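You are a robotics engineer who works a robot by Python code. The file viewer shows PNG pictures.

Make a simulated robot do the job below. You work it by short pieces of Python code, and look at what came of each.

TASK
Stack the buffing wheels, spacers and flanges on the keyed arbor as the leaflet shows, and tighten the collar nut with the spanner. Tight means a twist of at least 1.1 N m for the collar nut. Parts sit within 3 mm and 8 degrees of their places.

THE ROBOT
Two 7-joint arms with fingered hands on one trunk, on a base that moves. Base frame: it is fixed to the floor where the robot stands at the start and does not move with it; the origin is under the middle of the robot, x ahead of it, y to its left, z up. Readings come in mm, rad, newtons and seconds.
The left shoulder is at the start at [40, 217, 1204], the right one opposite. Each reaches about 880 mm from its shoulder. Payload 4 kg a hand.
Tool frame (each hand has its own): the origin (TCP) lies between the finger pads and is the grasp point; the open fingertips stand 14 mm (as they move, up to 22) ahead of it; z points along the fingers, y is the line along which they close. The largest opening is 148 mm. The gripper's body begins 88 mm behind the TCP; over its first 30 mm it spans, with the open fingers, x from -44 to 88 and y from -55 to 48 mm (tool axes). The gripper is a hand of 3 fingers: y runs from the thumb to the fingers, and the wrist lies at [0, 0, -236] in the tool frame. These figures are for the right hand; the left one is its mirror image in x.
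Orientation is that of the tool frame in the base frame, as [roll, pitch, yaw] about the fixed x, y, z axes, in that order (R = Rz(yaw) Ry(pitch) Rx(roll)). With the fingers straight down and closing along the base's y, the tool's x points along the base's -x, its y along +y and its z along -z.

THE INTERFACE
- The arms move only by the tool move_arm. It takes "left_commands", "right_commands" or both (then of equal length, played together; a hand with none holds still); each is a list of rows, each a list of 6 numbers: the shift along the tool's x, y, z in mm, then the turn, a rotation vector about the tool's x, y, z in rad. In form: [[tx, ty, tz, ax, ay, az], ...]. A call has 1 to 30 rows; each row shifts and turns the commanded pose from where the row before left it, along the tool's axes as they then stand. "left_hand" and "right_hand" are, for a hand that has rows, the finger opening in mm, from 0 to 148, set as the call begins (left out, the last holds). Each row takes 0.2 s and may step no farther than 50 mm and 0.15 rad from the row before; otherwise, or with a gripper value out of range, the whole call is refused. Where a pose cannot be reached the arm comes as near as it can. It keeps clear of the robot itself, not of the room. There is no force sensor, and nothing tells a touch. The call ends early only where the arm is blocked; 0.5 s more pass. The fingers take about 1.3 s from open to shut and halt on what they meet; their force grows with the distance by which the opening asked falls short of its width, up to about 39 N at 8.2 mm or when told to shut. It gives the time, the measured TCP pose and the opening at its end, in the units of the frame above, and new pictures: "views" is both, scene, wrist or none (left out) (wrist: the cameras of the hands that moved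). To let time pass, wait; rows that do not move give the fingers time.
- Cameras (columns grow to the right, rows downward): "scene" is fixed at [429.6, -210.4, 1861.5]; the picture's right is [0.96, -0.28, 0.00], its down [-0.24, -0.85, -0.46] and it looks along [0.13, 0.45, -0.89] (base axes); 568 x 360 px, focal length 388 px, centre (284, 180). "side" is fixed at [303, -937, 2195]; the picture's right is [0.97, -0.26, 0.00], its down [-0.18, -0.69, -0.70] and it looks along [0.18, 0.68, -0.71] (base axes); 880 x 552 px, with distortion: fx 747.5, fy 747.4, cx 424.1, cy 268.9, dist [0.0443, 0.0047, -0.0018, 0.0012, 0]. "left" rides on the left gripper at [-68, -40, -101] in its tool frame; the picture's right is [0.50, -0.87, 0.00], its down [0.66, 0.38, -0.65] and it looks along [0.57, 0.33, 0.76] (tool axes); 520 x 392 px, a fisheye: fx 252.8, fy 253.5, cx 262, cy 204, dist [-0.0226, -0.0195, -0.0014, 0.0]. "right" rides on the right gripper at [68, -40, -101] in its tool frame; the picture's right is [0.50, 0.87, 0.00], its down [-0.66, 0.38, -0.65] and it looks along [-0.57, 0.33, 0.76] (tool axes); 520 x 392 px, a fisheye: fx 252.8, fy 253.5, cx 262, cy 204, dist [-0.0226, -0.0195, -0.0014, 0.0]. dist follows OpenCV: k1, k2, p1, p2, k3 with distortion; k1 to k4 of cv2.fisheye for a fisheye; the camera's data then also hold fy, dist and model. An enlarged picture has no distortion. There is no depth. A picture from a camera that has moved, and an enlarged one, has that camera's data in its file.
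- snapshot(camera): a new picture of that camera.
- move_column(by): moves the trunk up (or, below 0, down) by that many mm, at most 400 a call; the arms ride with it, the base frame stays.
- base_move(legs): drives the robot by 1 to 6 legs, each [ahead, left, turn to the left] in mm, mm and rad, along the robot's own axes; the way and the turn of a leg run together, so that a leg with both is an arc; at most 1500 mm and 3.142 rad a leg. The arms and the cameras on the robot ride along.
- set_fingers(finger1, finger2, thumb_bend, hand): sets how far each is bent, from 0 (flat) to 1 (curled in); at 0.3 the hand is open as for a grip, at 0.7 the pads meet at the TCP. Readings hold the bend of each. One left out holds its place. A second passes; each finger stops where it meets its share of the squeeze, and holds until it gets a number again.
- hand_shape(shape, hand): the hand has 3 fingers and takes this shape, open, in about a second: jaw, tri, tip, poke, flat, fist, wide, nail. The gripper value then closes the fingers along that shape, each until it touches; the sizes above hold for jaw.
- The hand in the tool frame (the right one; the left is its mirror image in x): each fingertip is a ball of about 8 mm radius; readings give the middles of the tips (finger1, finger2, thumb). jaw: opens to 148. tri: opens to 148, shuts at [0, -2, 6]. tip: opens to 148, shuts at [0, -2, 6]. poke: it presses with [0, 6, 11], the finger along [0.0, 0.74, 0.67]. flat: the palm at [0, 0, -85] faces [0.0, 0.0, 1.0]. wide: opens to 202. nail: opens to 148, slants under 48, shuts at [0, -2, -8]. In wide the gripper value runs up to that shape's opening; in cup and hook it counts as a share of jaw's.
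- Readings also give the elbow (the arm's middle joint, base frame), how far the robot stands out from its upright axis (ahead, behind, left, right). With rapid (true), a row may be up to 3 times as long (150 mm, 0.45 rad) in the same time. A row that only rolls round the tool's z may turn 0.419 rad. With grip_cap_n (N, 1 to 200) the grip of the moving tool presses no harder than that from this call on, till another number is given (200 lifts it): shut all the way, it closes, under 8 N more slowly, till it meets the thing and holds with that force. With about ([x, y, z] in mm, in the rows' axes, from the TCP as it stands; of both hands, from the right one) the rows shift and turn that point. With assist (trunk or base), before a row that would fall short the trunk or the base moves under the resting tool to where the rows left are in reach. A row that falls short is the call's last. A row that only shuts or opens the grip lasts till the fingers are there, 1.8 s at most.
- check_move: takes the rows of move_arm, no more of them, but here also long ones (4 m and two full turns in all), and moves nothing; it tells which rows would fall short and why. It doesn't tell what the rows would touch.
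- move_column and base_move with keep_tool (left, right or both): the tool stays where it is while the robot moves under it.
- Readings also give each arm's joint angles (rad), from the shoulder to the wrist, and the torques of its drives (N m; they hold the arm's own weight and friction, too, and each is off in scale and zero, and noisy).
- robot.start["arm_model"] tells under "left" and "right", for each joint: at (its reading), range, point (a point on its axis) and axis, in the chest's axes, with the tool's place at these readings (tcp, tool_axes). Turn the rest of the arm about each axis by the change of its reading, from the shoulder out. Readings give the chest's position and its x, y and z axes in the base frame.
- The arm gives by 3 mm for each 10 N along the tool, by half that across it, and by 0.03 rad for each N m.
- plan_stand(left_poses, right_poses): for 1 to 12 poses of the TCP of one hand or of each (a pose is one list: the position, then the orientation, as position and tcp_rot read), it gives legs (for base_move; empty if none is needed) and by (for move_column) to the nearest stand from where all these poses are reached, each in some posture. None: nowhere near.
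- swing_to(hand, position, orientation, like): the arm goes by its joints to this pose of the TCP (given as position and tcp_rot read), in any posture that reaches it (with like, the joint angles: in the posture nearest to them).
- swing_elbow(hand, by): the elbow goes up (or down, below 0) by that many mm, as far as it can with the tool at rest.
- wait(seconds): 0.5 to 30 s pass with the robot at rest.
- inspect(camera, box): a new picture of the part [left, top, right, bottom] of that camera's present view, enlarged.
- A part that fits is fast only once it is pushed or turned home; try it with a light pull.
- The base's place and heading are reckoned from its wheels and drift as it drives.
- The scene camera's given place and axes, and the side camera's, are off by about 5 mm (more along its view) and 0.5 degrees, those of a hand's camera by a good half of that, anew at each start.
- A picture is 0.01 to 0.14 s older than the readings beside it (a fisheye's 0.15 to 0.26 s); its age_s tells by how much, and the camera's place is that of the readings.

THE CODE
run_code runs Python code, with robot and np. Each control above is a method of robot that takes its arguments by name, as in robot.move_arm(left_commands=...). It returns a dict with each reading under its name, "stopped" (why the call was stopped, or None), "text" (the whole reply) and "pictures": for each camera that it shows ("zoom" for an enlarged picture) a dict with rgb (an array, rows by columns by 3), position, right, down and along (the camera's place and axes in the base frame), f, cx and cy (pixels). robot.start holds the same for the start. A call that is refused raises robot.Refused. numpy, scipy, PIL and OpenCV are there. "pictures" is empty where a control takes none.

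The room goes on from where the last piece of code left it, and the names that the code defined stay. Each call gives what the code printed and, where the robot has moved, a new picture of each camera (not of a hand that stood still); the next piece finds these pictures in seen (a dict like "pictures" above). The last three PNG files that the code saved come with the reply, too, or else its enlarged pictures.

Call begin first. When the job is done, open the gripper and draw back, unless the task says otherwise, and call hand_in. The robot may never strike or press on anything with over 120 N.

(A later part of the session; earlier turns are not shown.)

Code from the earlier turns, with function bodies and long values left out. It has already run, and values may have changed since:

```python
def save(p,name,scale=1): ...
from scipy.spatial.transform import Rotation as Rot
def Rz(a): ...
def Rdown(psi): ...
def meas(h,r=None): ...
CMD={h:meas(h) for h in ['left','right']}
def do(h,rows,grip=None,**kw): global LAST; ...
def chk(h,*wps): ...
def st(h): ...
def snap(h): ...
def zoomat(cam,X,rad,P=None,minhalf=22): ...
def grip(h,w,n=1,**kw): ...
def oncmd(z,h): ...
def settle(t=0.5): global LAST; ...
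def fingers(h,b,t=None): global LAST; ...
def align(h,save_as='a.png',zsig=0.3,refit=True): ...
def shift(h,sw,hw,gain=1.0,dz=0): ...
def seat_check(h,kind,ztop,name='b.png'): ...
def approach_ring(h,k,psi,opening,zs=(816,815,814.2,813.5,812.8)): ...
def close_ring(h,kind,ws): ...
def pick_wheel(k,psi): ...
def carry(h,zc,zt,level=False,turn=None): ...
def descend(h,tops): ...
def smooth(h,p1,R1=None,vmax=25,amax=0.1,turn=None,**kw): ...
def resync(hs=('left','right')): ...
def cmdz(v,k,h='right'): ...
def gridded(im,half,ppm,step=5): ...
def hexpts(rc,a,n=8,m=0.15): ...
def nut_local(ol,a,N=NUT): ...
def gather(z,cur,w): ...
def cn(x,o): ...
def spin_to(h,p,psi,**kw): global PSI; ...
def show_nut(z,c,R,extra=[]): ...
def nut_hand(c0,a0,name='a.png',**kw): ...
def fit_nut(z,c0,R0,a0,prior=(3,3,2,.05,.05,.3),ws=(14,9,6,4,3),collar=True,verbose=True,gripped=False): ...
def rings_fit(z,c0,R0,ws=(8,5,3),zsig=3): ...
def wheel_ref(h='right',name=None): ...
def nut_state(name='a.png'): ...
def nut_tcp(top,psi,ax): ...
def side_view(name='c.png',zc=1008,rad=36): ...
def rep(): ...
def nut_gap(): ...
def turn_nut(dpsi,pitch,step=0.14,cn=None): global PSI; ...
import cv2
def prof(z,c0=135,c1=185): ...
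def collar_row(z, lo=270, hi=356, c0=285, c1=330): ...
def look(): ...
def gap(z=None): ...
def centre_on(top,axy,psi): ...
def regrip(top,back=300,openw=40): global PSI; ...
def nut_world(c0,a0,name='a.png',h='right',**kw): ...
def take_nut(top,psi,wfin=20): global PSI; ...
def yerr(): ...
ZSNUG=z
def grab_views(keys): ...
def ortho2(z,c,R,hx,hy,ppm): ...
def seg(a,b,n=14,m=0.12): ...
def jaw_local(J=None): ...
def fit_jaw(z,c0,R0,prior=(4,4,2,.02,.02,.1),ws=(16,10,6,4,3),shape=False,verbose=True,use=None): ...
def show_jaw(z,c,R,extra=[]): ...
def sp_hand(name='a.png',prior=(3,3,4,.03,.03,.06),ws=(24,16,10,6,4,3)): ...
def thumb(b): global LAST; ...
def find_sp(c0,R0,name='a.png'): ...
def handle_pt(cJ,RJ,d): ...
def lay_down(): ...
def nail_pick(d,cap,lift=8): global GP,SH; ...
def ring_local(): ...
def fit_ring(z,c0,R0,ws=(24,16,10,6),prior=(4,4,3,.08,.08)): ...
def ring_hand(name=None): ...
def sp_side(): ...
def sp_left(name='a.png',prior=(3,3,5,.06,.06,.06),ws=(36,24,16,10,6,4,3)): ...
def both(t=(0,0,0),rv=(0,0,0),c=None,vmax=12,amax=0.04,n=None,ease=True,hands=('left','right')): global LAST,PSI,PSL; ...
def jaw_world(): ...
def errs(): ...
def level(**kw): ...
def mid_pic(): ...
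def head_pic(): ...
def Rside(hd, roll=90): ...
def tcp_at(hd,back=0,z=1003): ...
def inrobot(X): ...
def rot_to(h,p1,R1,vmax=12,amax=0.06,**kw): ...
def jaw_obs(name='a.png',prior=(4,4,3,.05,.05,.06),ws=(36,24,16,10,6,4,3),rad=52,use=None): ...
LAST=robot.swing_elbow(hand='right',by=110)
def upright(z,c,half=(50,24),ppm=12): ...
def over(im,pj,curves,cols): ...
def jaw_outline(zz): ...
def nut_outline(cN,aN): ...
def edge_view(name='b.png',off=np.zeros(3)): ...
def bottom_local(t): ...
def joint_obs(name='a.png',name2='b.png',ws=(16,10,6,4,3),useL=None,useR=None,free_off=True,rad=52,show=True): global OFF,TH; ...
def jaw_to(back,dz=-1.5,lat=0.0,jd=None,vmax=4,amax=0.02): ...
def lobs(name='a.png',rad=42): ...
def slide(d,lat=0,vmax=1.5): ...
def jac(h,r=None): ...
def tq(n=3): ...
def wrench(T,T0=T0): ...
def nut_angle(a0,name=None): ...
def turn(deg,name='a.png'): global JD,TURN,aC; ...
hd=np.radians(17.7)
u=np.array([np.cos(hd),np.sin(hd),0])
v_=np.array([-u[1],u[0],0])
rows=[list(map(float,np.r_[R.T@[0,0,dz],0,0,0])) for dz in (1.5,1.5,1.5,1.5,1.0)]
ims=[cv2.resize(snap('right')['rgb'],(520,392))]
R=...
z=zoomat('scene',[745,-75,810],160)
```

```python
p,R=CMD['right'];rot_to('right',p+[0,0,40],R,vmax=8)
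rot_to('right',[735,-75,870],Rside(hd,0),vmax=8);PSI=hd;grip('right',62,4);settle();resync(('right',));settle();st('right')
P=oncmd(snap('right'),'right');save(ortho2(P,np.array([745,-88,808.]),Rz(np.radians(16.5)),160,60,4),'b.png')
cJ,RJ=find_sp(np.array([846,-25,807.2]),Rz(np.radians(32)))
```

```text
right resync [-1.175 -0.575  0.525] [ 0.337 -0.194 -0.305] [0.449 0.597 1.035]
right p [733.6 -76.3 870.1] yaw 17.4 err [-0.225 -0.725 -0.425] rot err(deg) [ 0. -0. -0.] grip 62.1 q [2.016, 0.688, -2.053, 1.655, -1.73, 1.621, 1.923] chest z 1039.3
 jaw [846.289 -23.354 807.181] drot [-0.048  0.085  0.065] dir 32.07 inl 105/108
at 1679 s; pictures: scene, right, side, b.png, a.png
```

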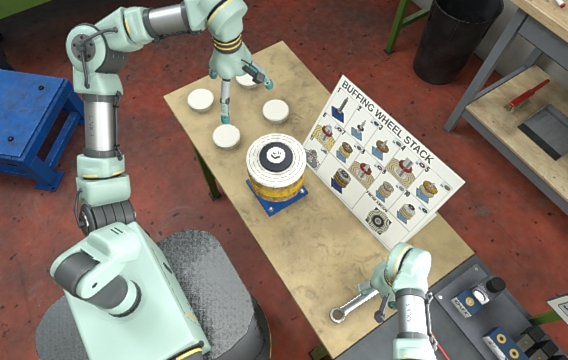

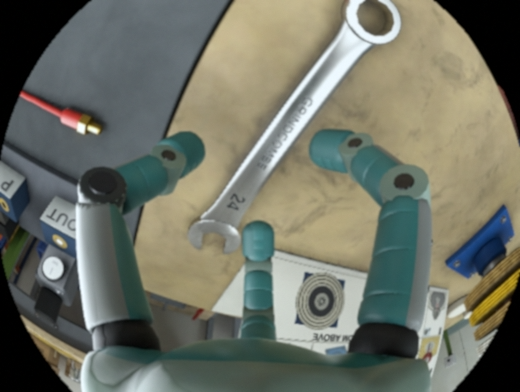

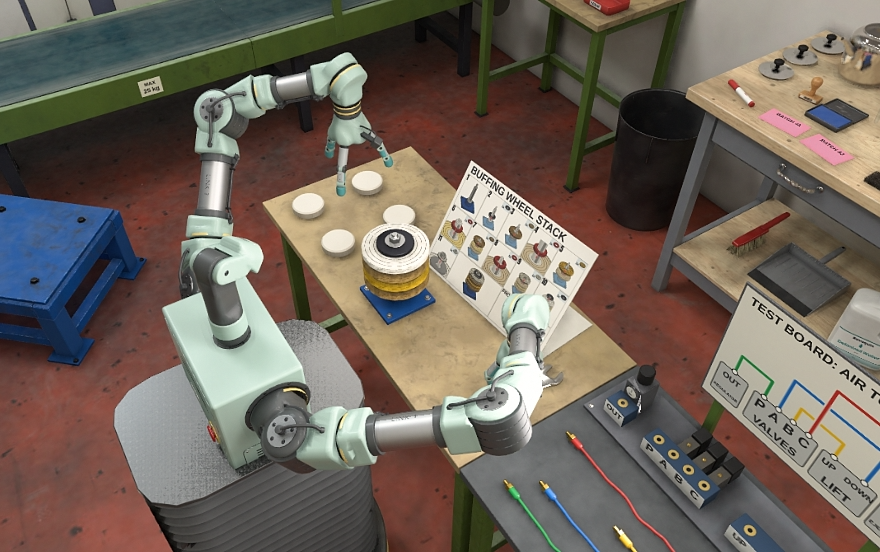

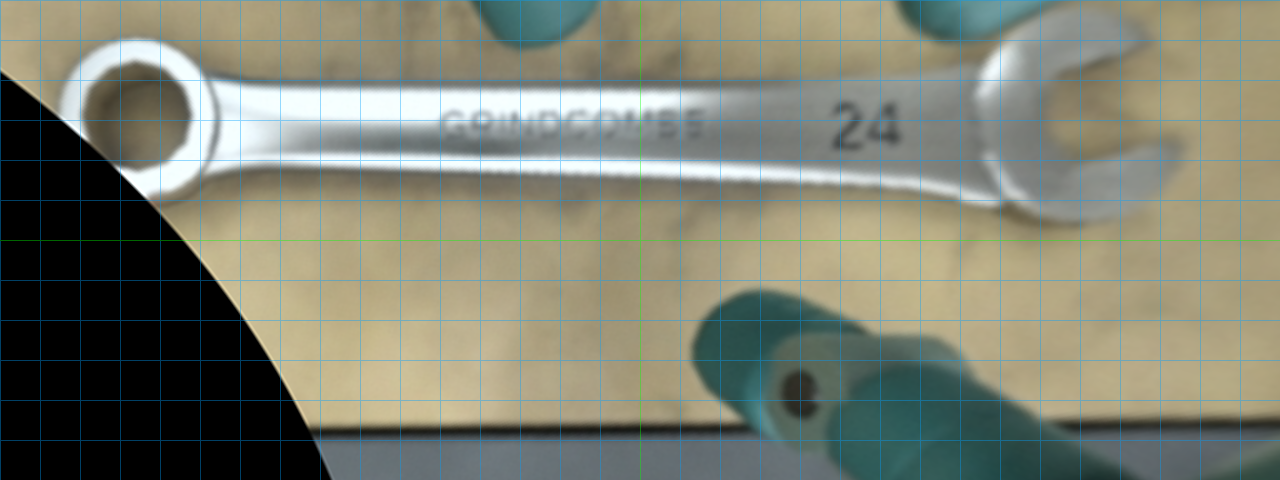

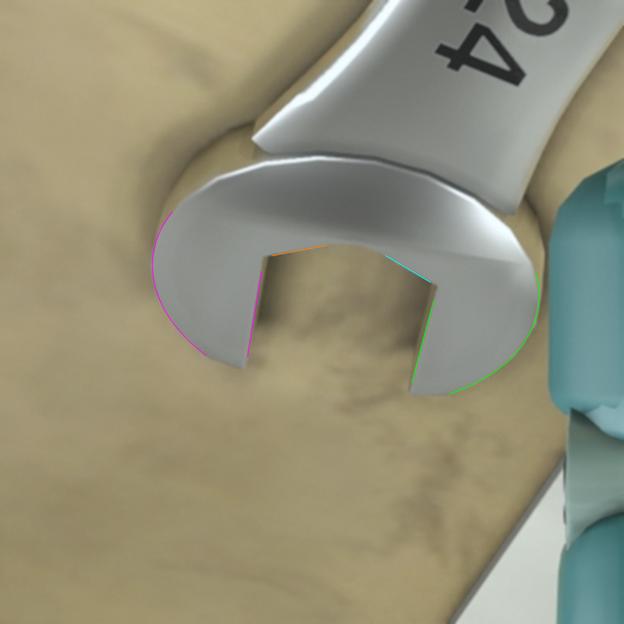

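```python
H1,ha,uh,vh=handle_pt(cJ,RJ,106)
grip('right',50,3)
GP=H1+9*vh
rot_to('right',GP+[0,0,830],Rdown(ha),vmax=6);settle();print(LAST['right_fingertips'])
rot_to('right',GP+[0,0,816.3],Rdown(ha),vmax=2.5);settle();print(meas('right')[0]-CMD['right'][0],LAST['right_joint torques'])
rot_to('right',GP-33*vh+[0,0,816.3],Rdown(ha),vmax=3);settle();print(meas('right')[0]-CMD['right'][0],LAST['right_joint torques'])
rot_to('right',GP-30*vh+[0,0,816.5],Rdown(ha),vmax=2)
rot_to('right',GP-30*vh+[0,0,865],Rdown(ha),vmax=8);grip('right',62,3);settle();PSI=ha
P=oncmd(snap('right'),'right');save(ortho2(P,np.array([745,-88,808.]),Rz(np.radians(16.5)),160,60,4),'b.png')
cJ,RJ=find_sp(np.array([854.3,-52,807.2]),Rz(np.radians(32)))
```

```text
[[28.0, 17.1, 6.0], [-27.6, 16.7, 6.0], [-0.1, -33.2, 5.8]]
[-0.435 -0.077 -1.   ] [16.83, -2.78, 5.39, -1.64, 0.02, -0.06, 0.03]
[ 0.201 -1.063 -0.7  ] [16.63, -2.39, 4.67, -1.44, -0.08, 0.07, 0.05]
 jaw [854.868 -50.137 807.779] drot [ 0.084 -0.229 -0.197] dir 31.80 inl 104/108
at 1696 s; pictures: scene, right, side, b.png, a.png
```

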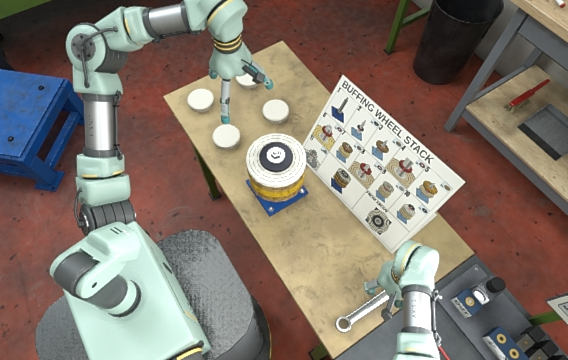

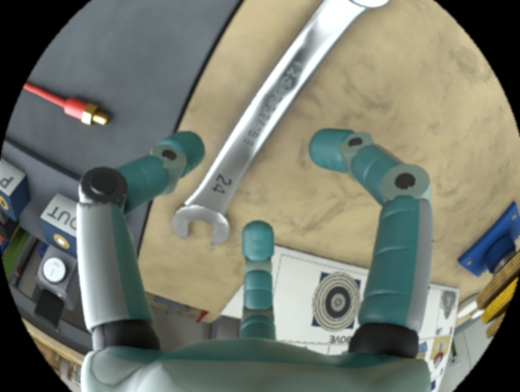

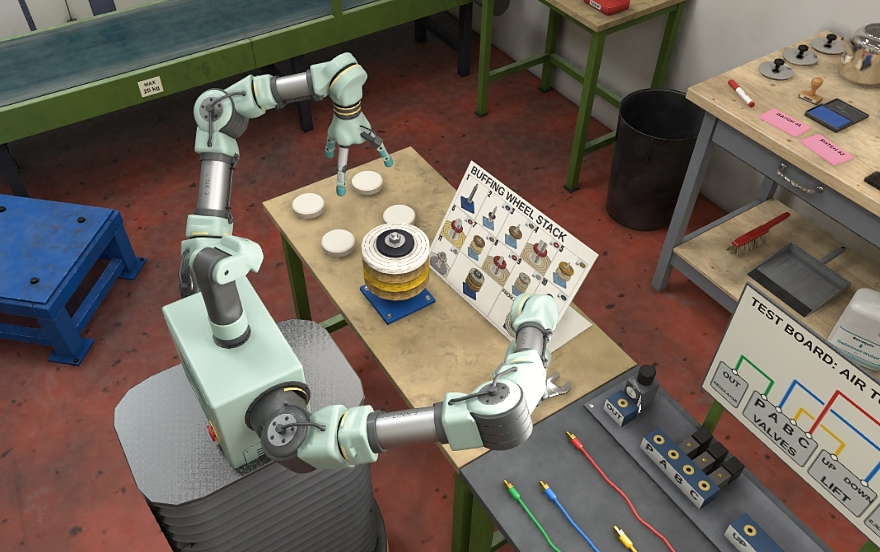

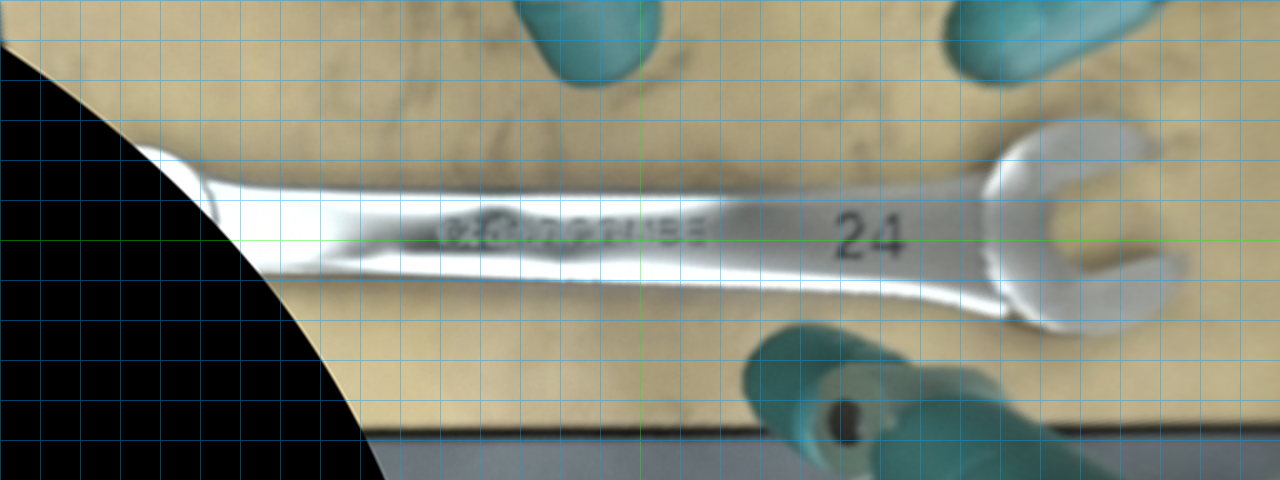

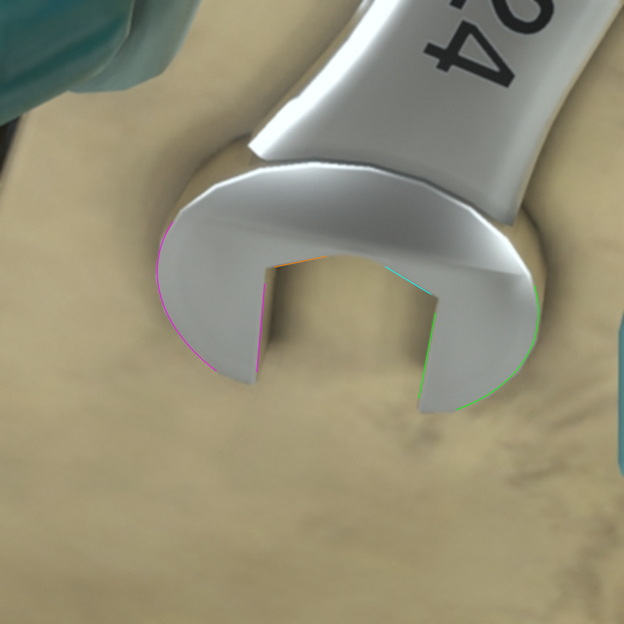

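```python
smooth('right',np.array([640,-170,960.]),Rdown(PSI),vmax=20);grip('right',140,4)
LAST=robot.move_column(by=170);settle()
for h in ('left','right'): CMD[h]=meas(h)
st('left');st('right')
m=robot.start['arm_model']['left'];q=np.array([1.513,1.237,-1.553,1.885,-1.445,1.314,0.775])-np.array(m['at']);Q=np.eye(3)
for i in range(7):
    a=Q@np.array(m['axis'][i]);Q=Rot.from_rotvec(a/np.linalg.norm(a)*q[i]).as_matrix()@Q
Robs=Rz(0.29)@Q@np.array(m['tool_axes']).T;U,_,Vt=np.linalg.svd(Robs);Robs=U@Vt;print(Robs)
smooth('left',np.array([470,520,1180.]),np.radians(137),turn=np.radians(167),amax=0.14)
print(chk('left',([462,570,1120],Robs),([469.6,548.4,1000],Robs)))
smooth('left',np.array([462,570,1120.]),Robs,amax=0.1)
smooth('left',np.array([469.6,548.4,1000.]),Robs,vmax=15);settle();st('left')
z=side_view(None,zc=995,rad=20)
save(np.hstack([ZSNUG['rgb'][::-1,::-1],z['rgb'][::-1,::-1]]),'a.png',1.5)
z=oncmd(zoomat('left',[566,309,915],125,oncmd(snap('left'),'left')),'left');save(z['rgb'][::-1,::-1],'b.png',1.5)
```

```text
left p [ 499.8  429.5 1298.2] yaw -29.7 err [0. 0. 0.] rot err(deg) [0. 0. 0.] grip 147.6 q [2.616, 0.714, -2.204, 1.456, -1.682, 2.262, -2.62] chest z 1208.2
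right p [ 641.2 -171.4 1128.5] yaw 16.8 err [0. 0. 0.] rot err(deg) [0. 0. 0.] grip 140.5 q [2.384, 0.969, -2.124, 1.998, -1.716, 1.862, 1.873] chest z 1208.2
[[ 0.723 -0.65   0.236]
 [-0.442 -0.697 -0.565]
 [ 0.531  0.304 -0.791]]
every row is in reach
left fingertips at the last pose, as now bent (base frame): [[393.0, 549.0, 970.0], [496.0, 486.0, 1046.0], [525.0, 603.0, 971.0]]
left p [469.2 548.5 999. ] yaw 136.9 err [-0.4  0.1 -1. ] rot err(deg) [ 0.12  -0.021 -0.166] grip 147.6 q [1.841, 1.332, -1.986, 1.415, -1.306, 1.62, 0.08] chest z 1206.5
at 1719 s; pictures: scene, right, left, side, a.png, b.png
```

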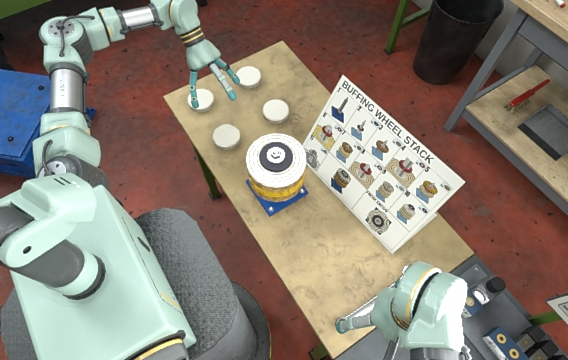

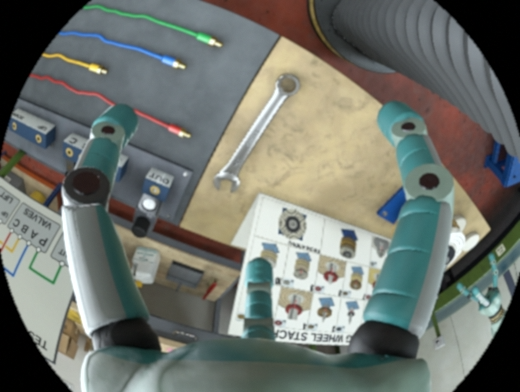

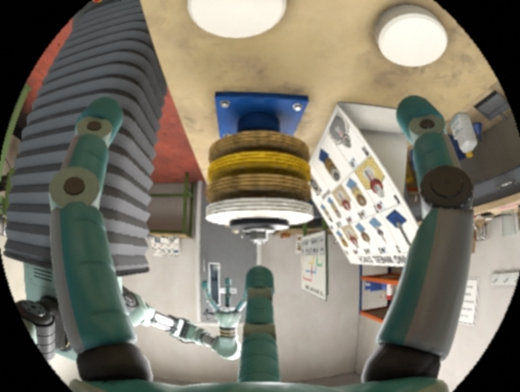

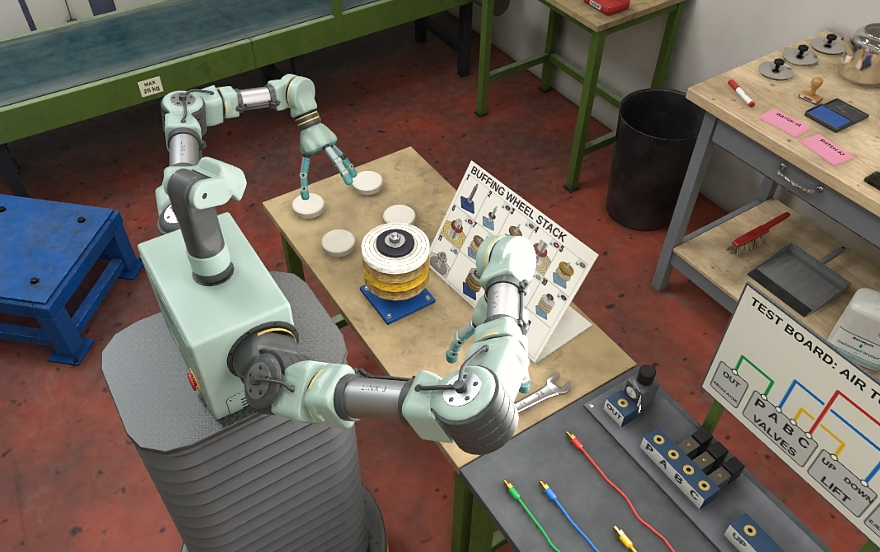

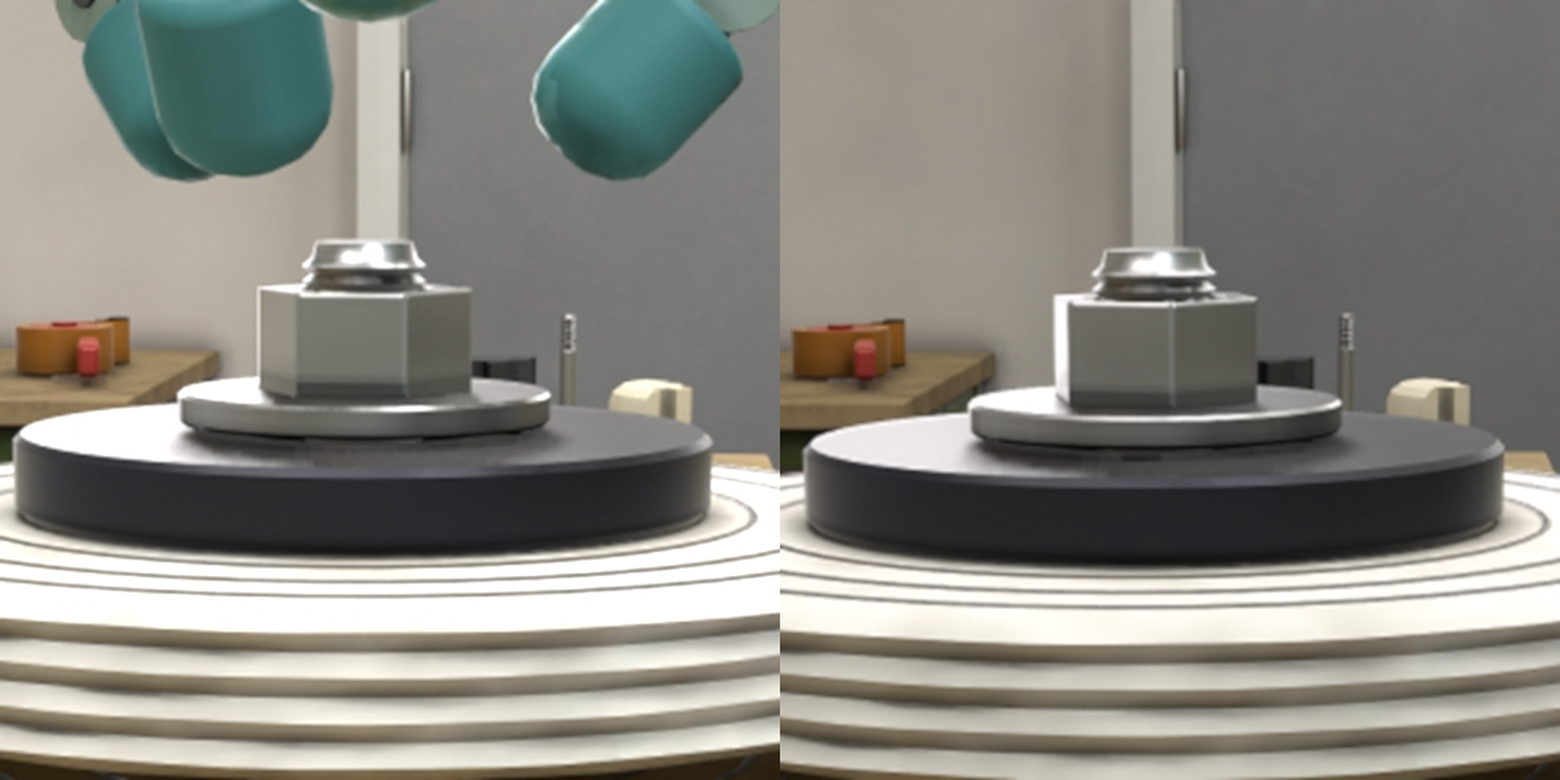

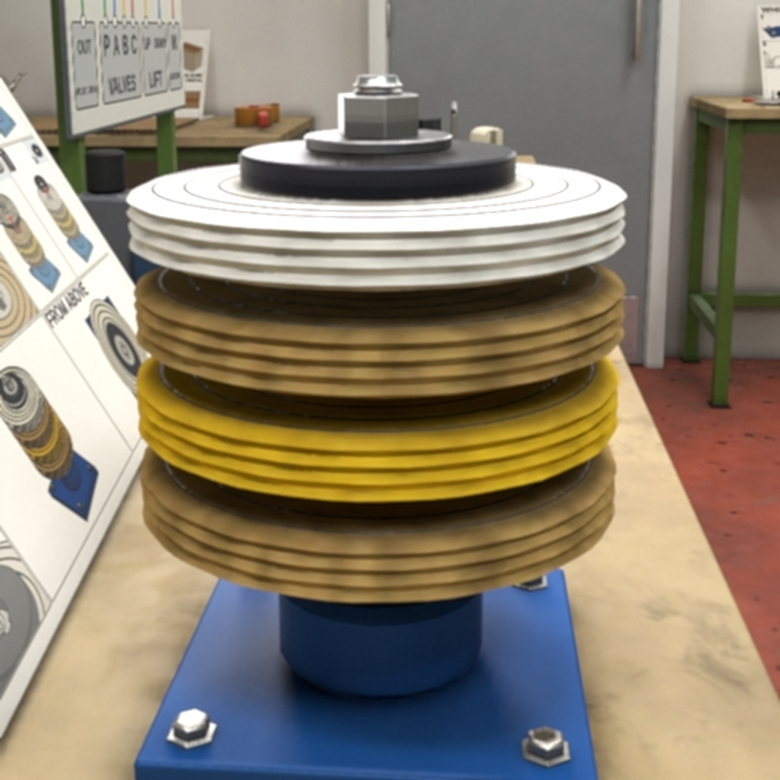

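```python
smooth('left',np.array([440,600,1130.]),Robs,vmax=25)
smooth('left',np.array([330,560,1200.]),np.radians(100),vmax=25,amax=0.12)
smooth('right',np.array([560,-300,1200.]),np.radians(17),vmax=25);grip('right',148,2);settle(2);st('left');st('right')
s0=robot.start['pictures'];s1={k:snap(k) for k in ('scene','side')}
save(np.vstack([s0['side']['rgb'][120:552,240:880],s1['side']['rgb'][120:552,240:880]]),'a.png',1.4)
save(np.vstack([s0['scene']['rgb'][20:360,140:568],s1['scene']['rgb'][20:360,140:568]]),'b.png',1.8)
```

```text
left p [ 330.1  560.  1201.4] yaw 100.0 err [0.1 0.  1.4] rot err(deg) [ 0.051  0.043 -0.042] grip 147.6 q [2.913, 1.342, -2.349, 1.815, -2.386, 2.759, -0.862] chest z 1206.5
right p [ 560.2 -298.7 1199.3] yaw 16.7 err [ 0.2  1.3 -0.7] rot err(deg) [-0.071 -0.081 -0.293] grip 145.9 q [2.761, 1.312, -2.105, 2.073, -2.086, 2.609, 1.292] chest z 1206.5
at 1731 s; pictures: scene, right, left, side, a.png, b.png
```

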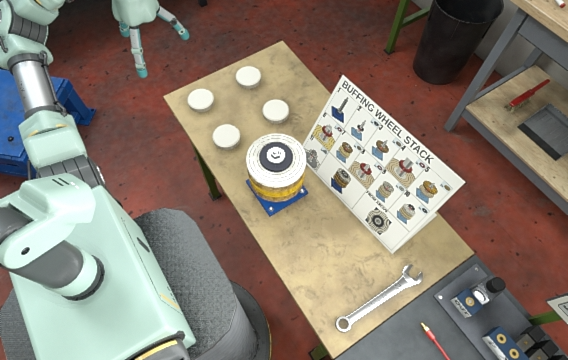

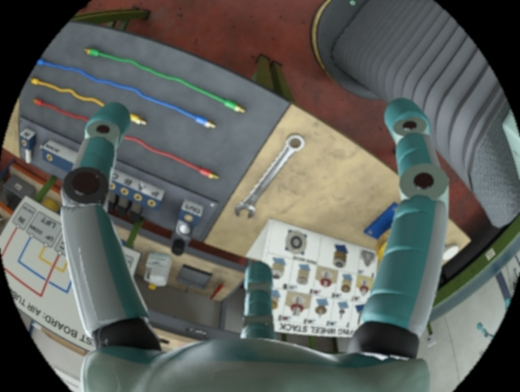

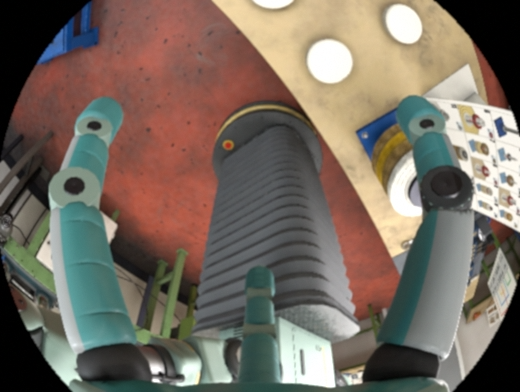

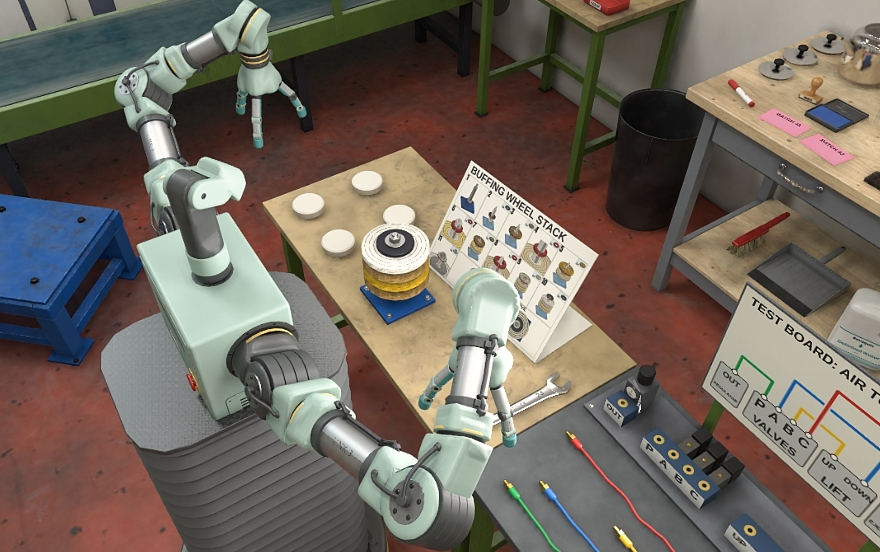

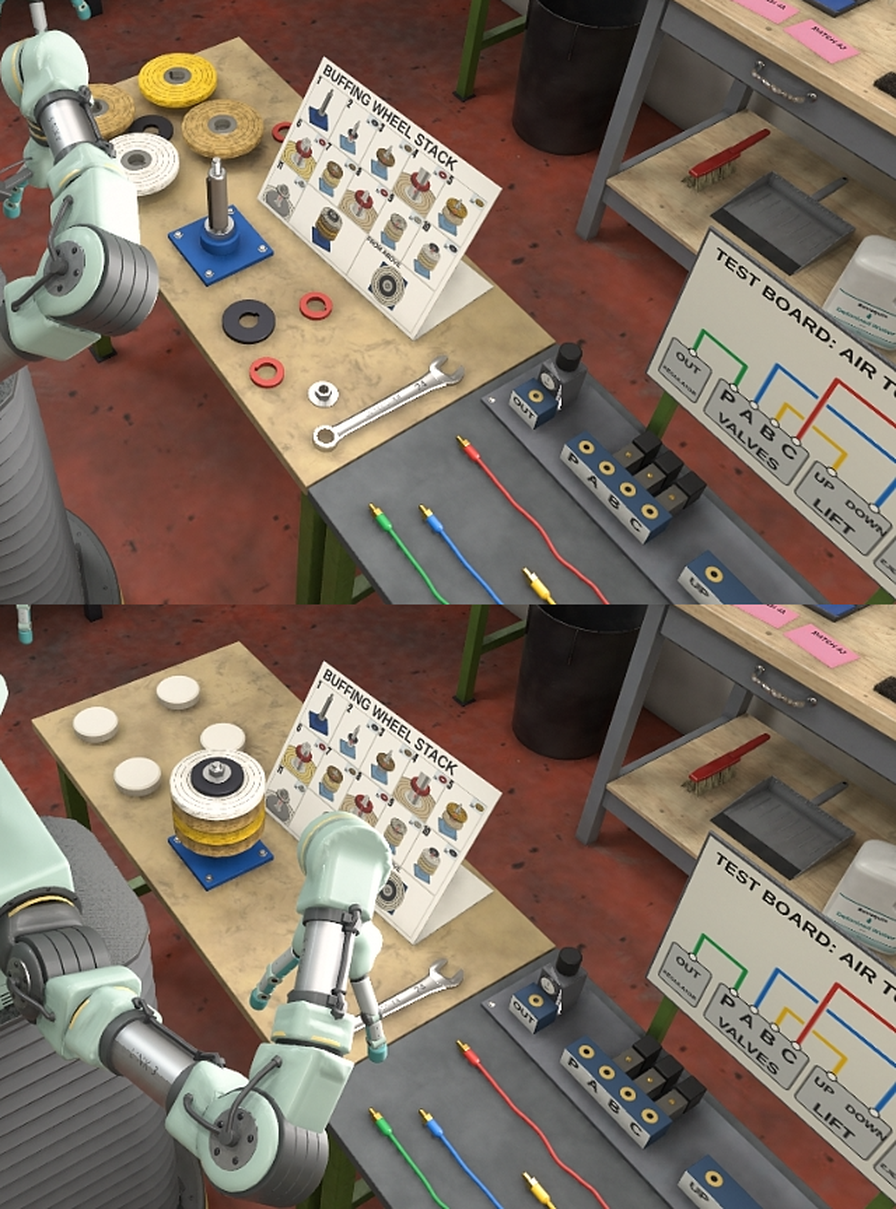

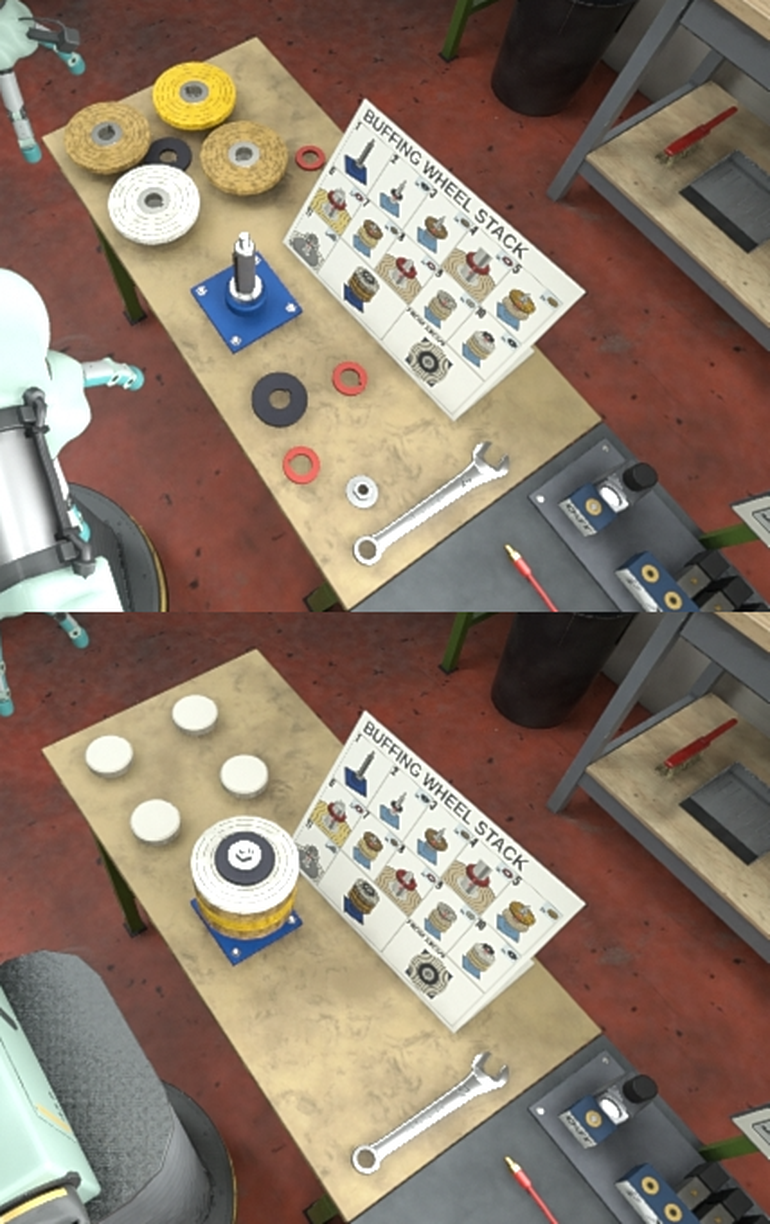

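Request:
hand_in()

```text
Handed in.
```

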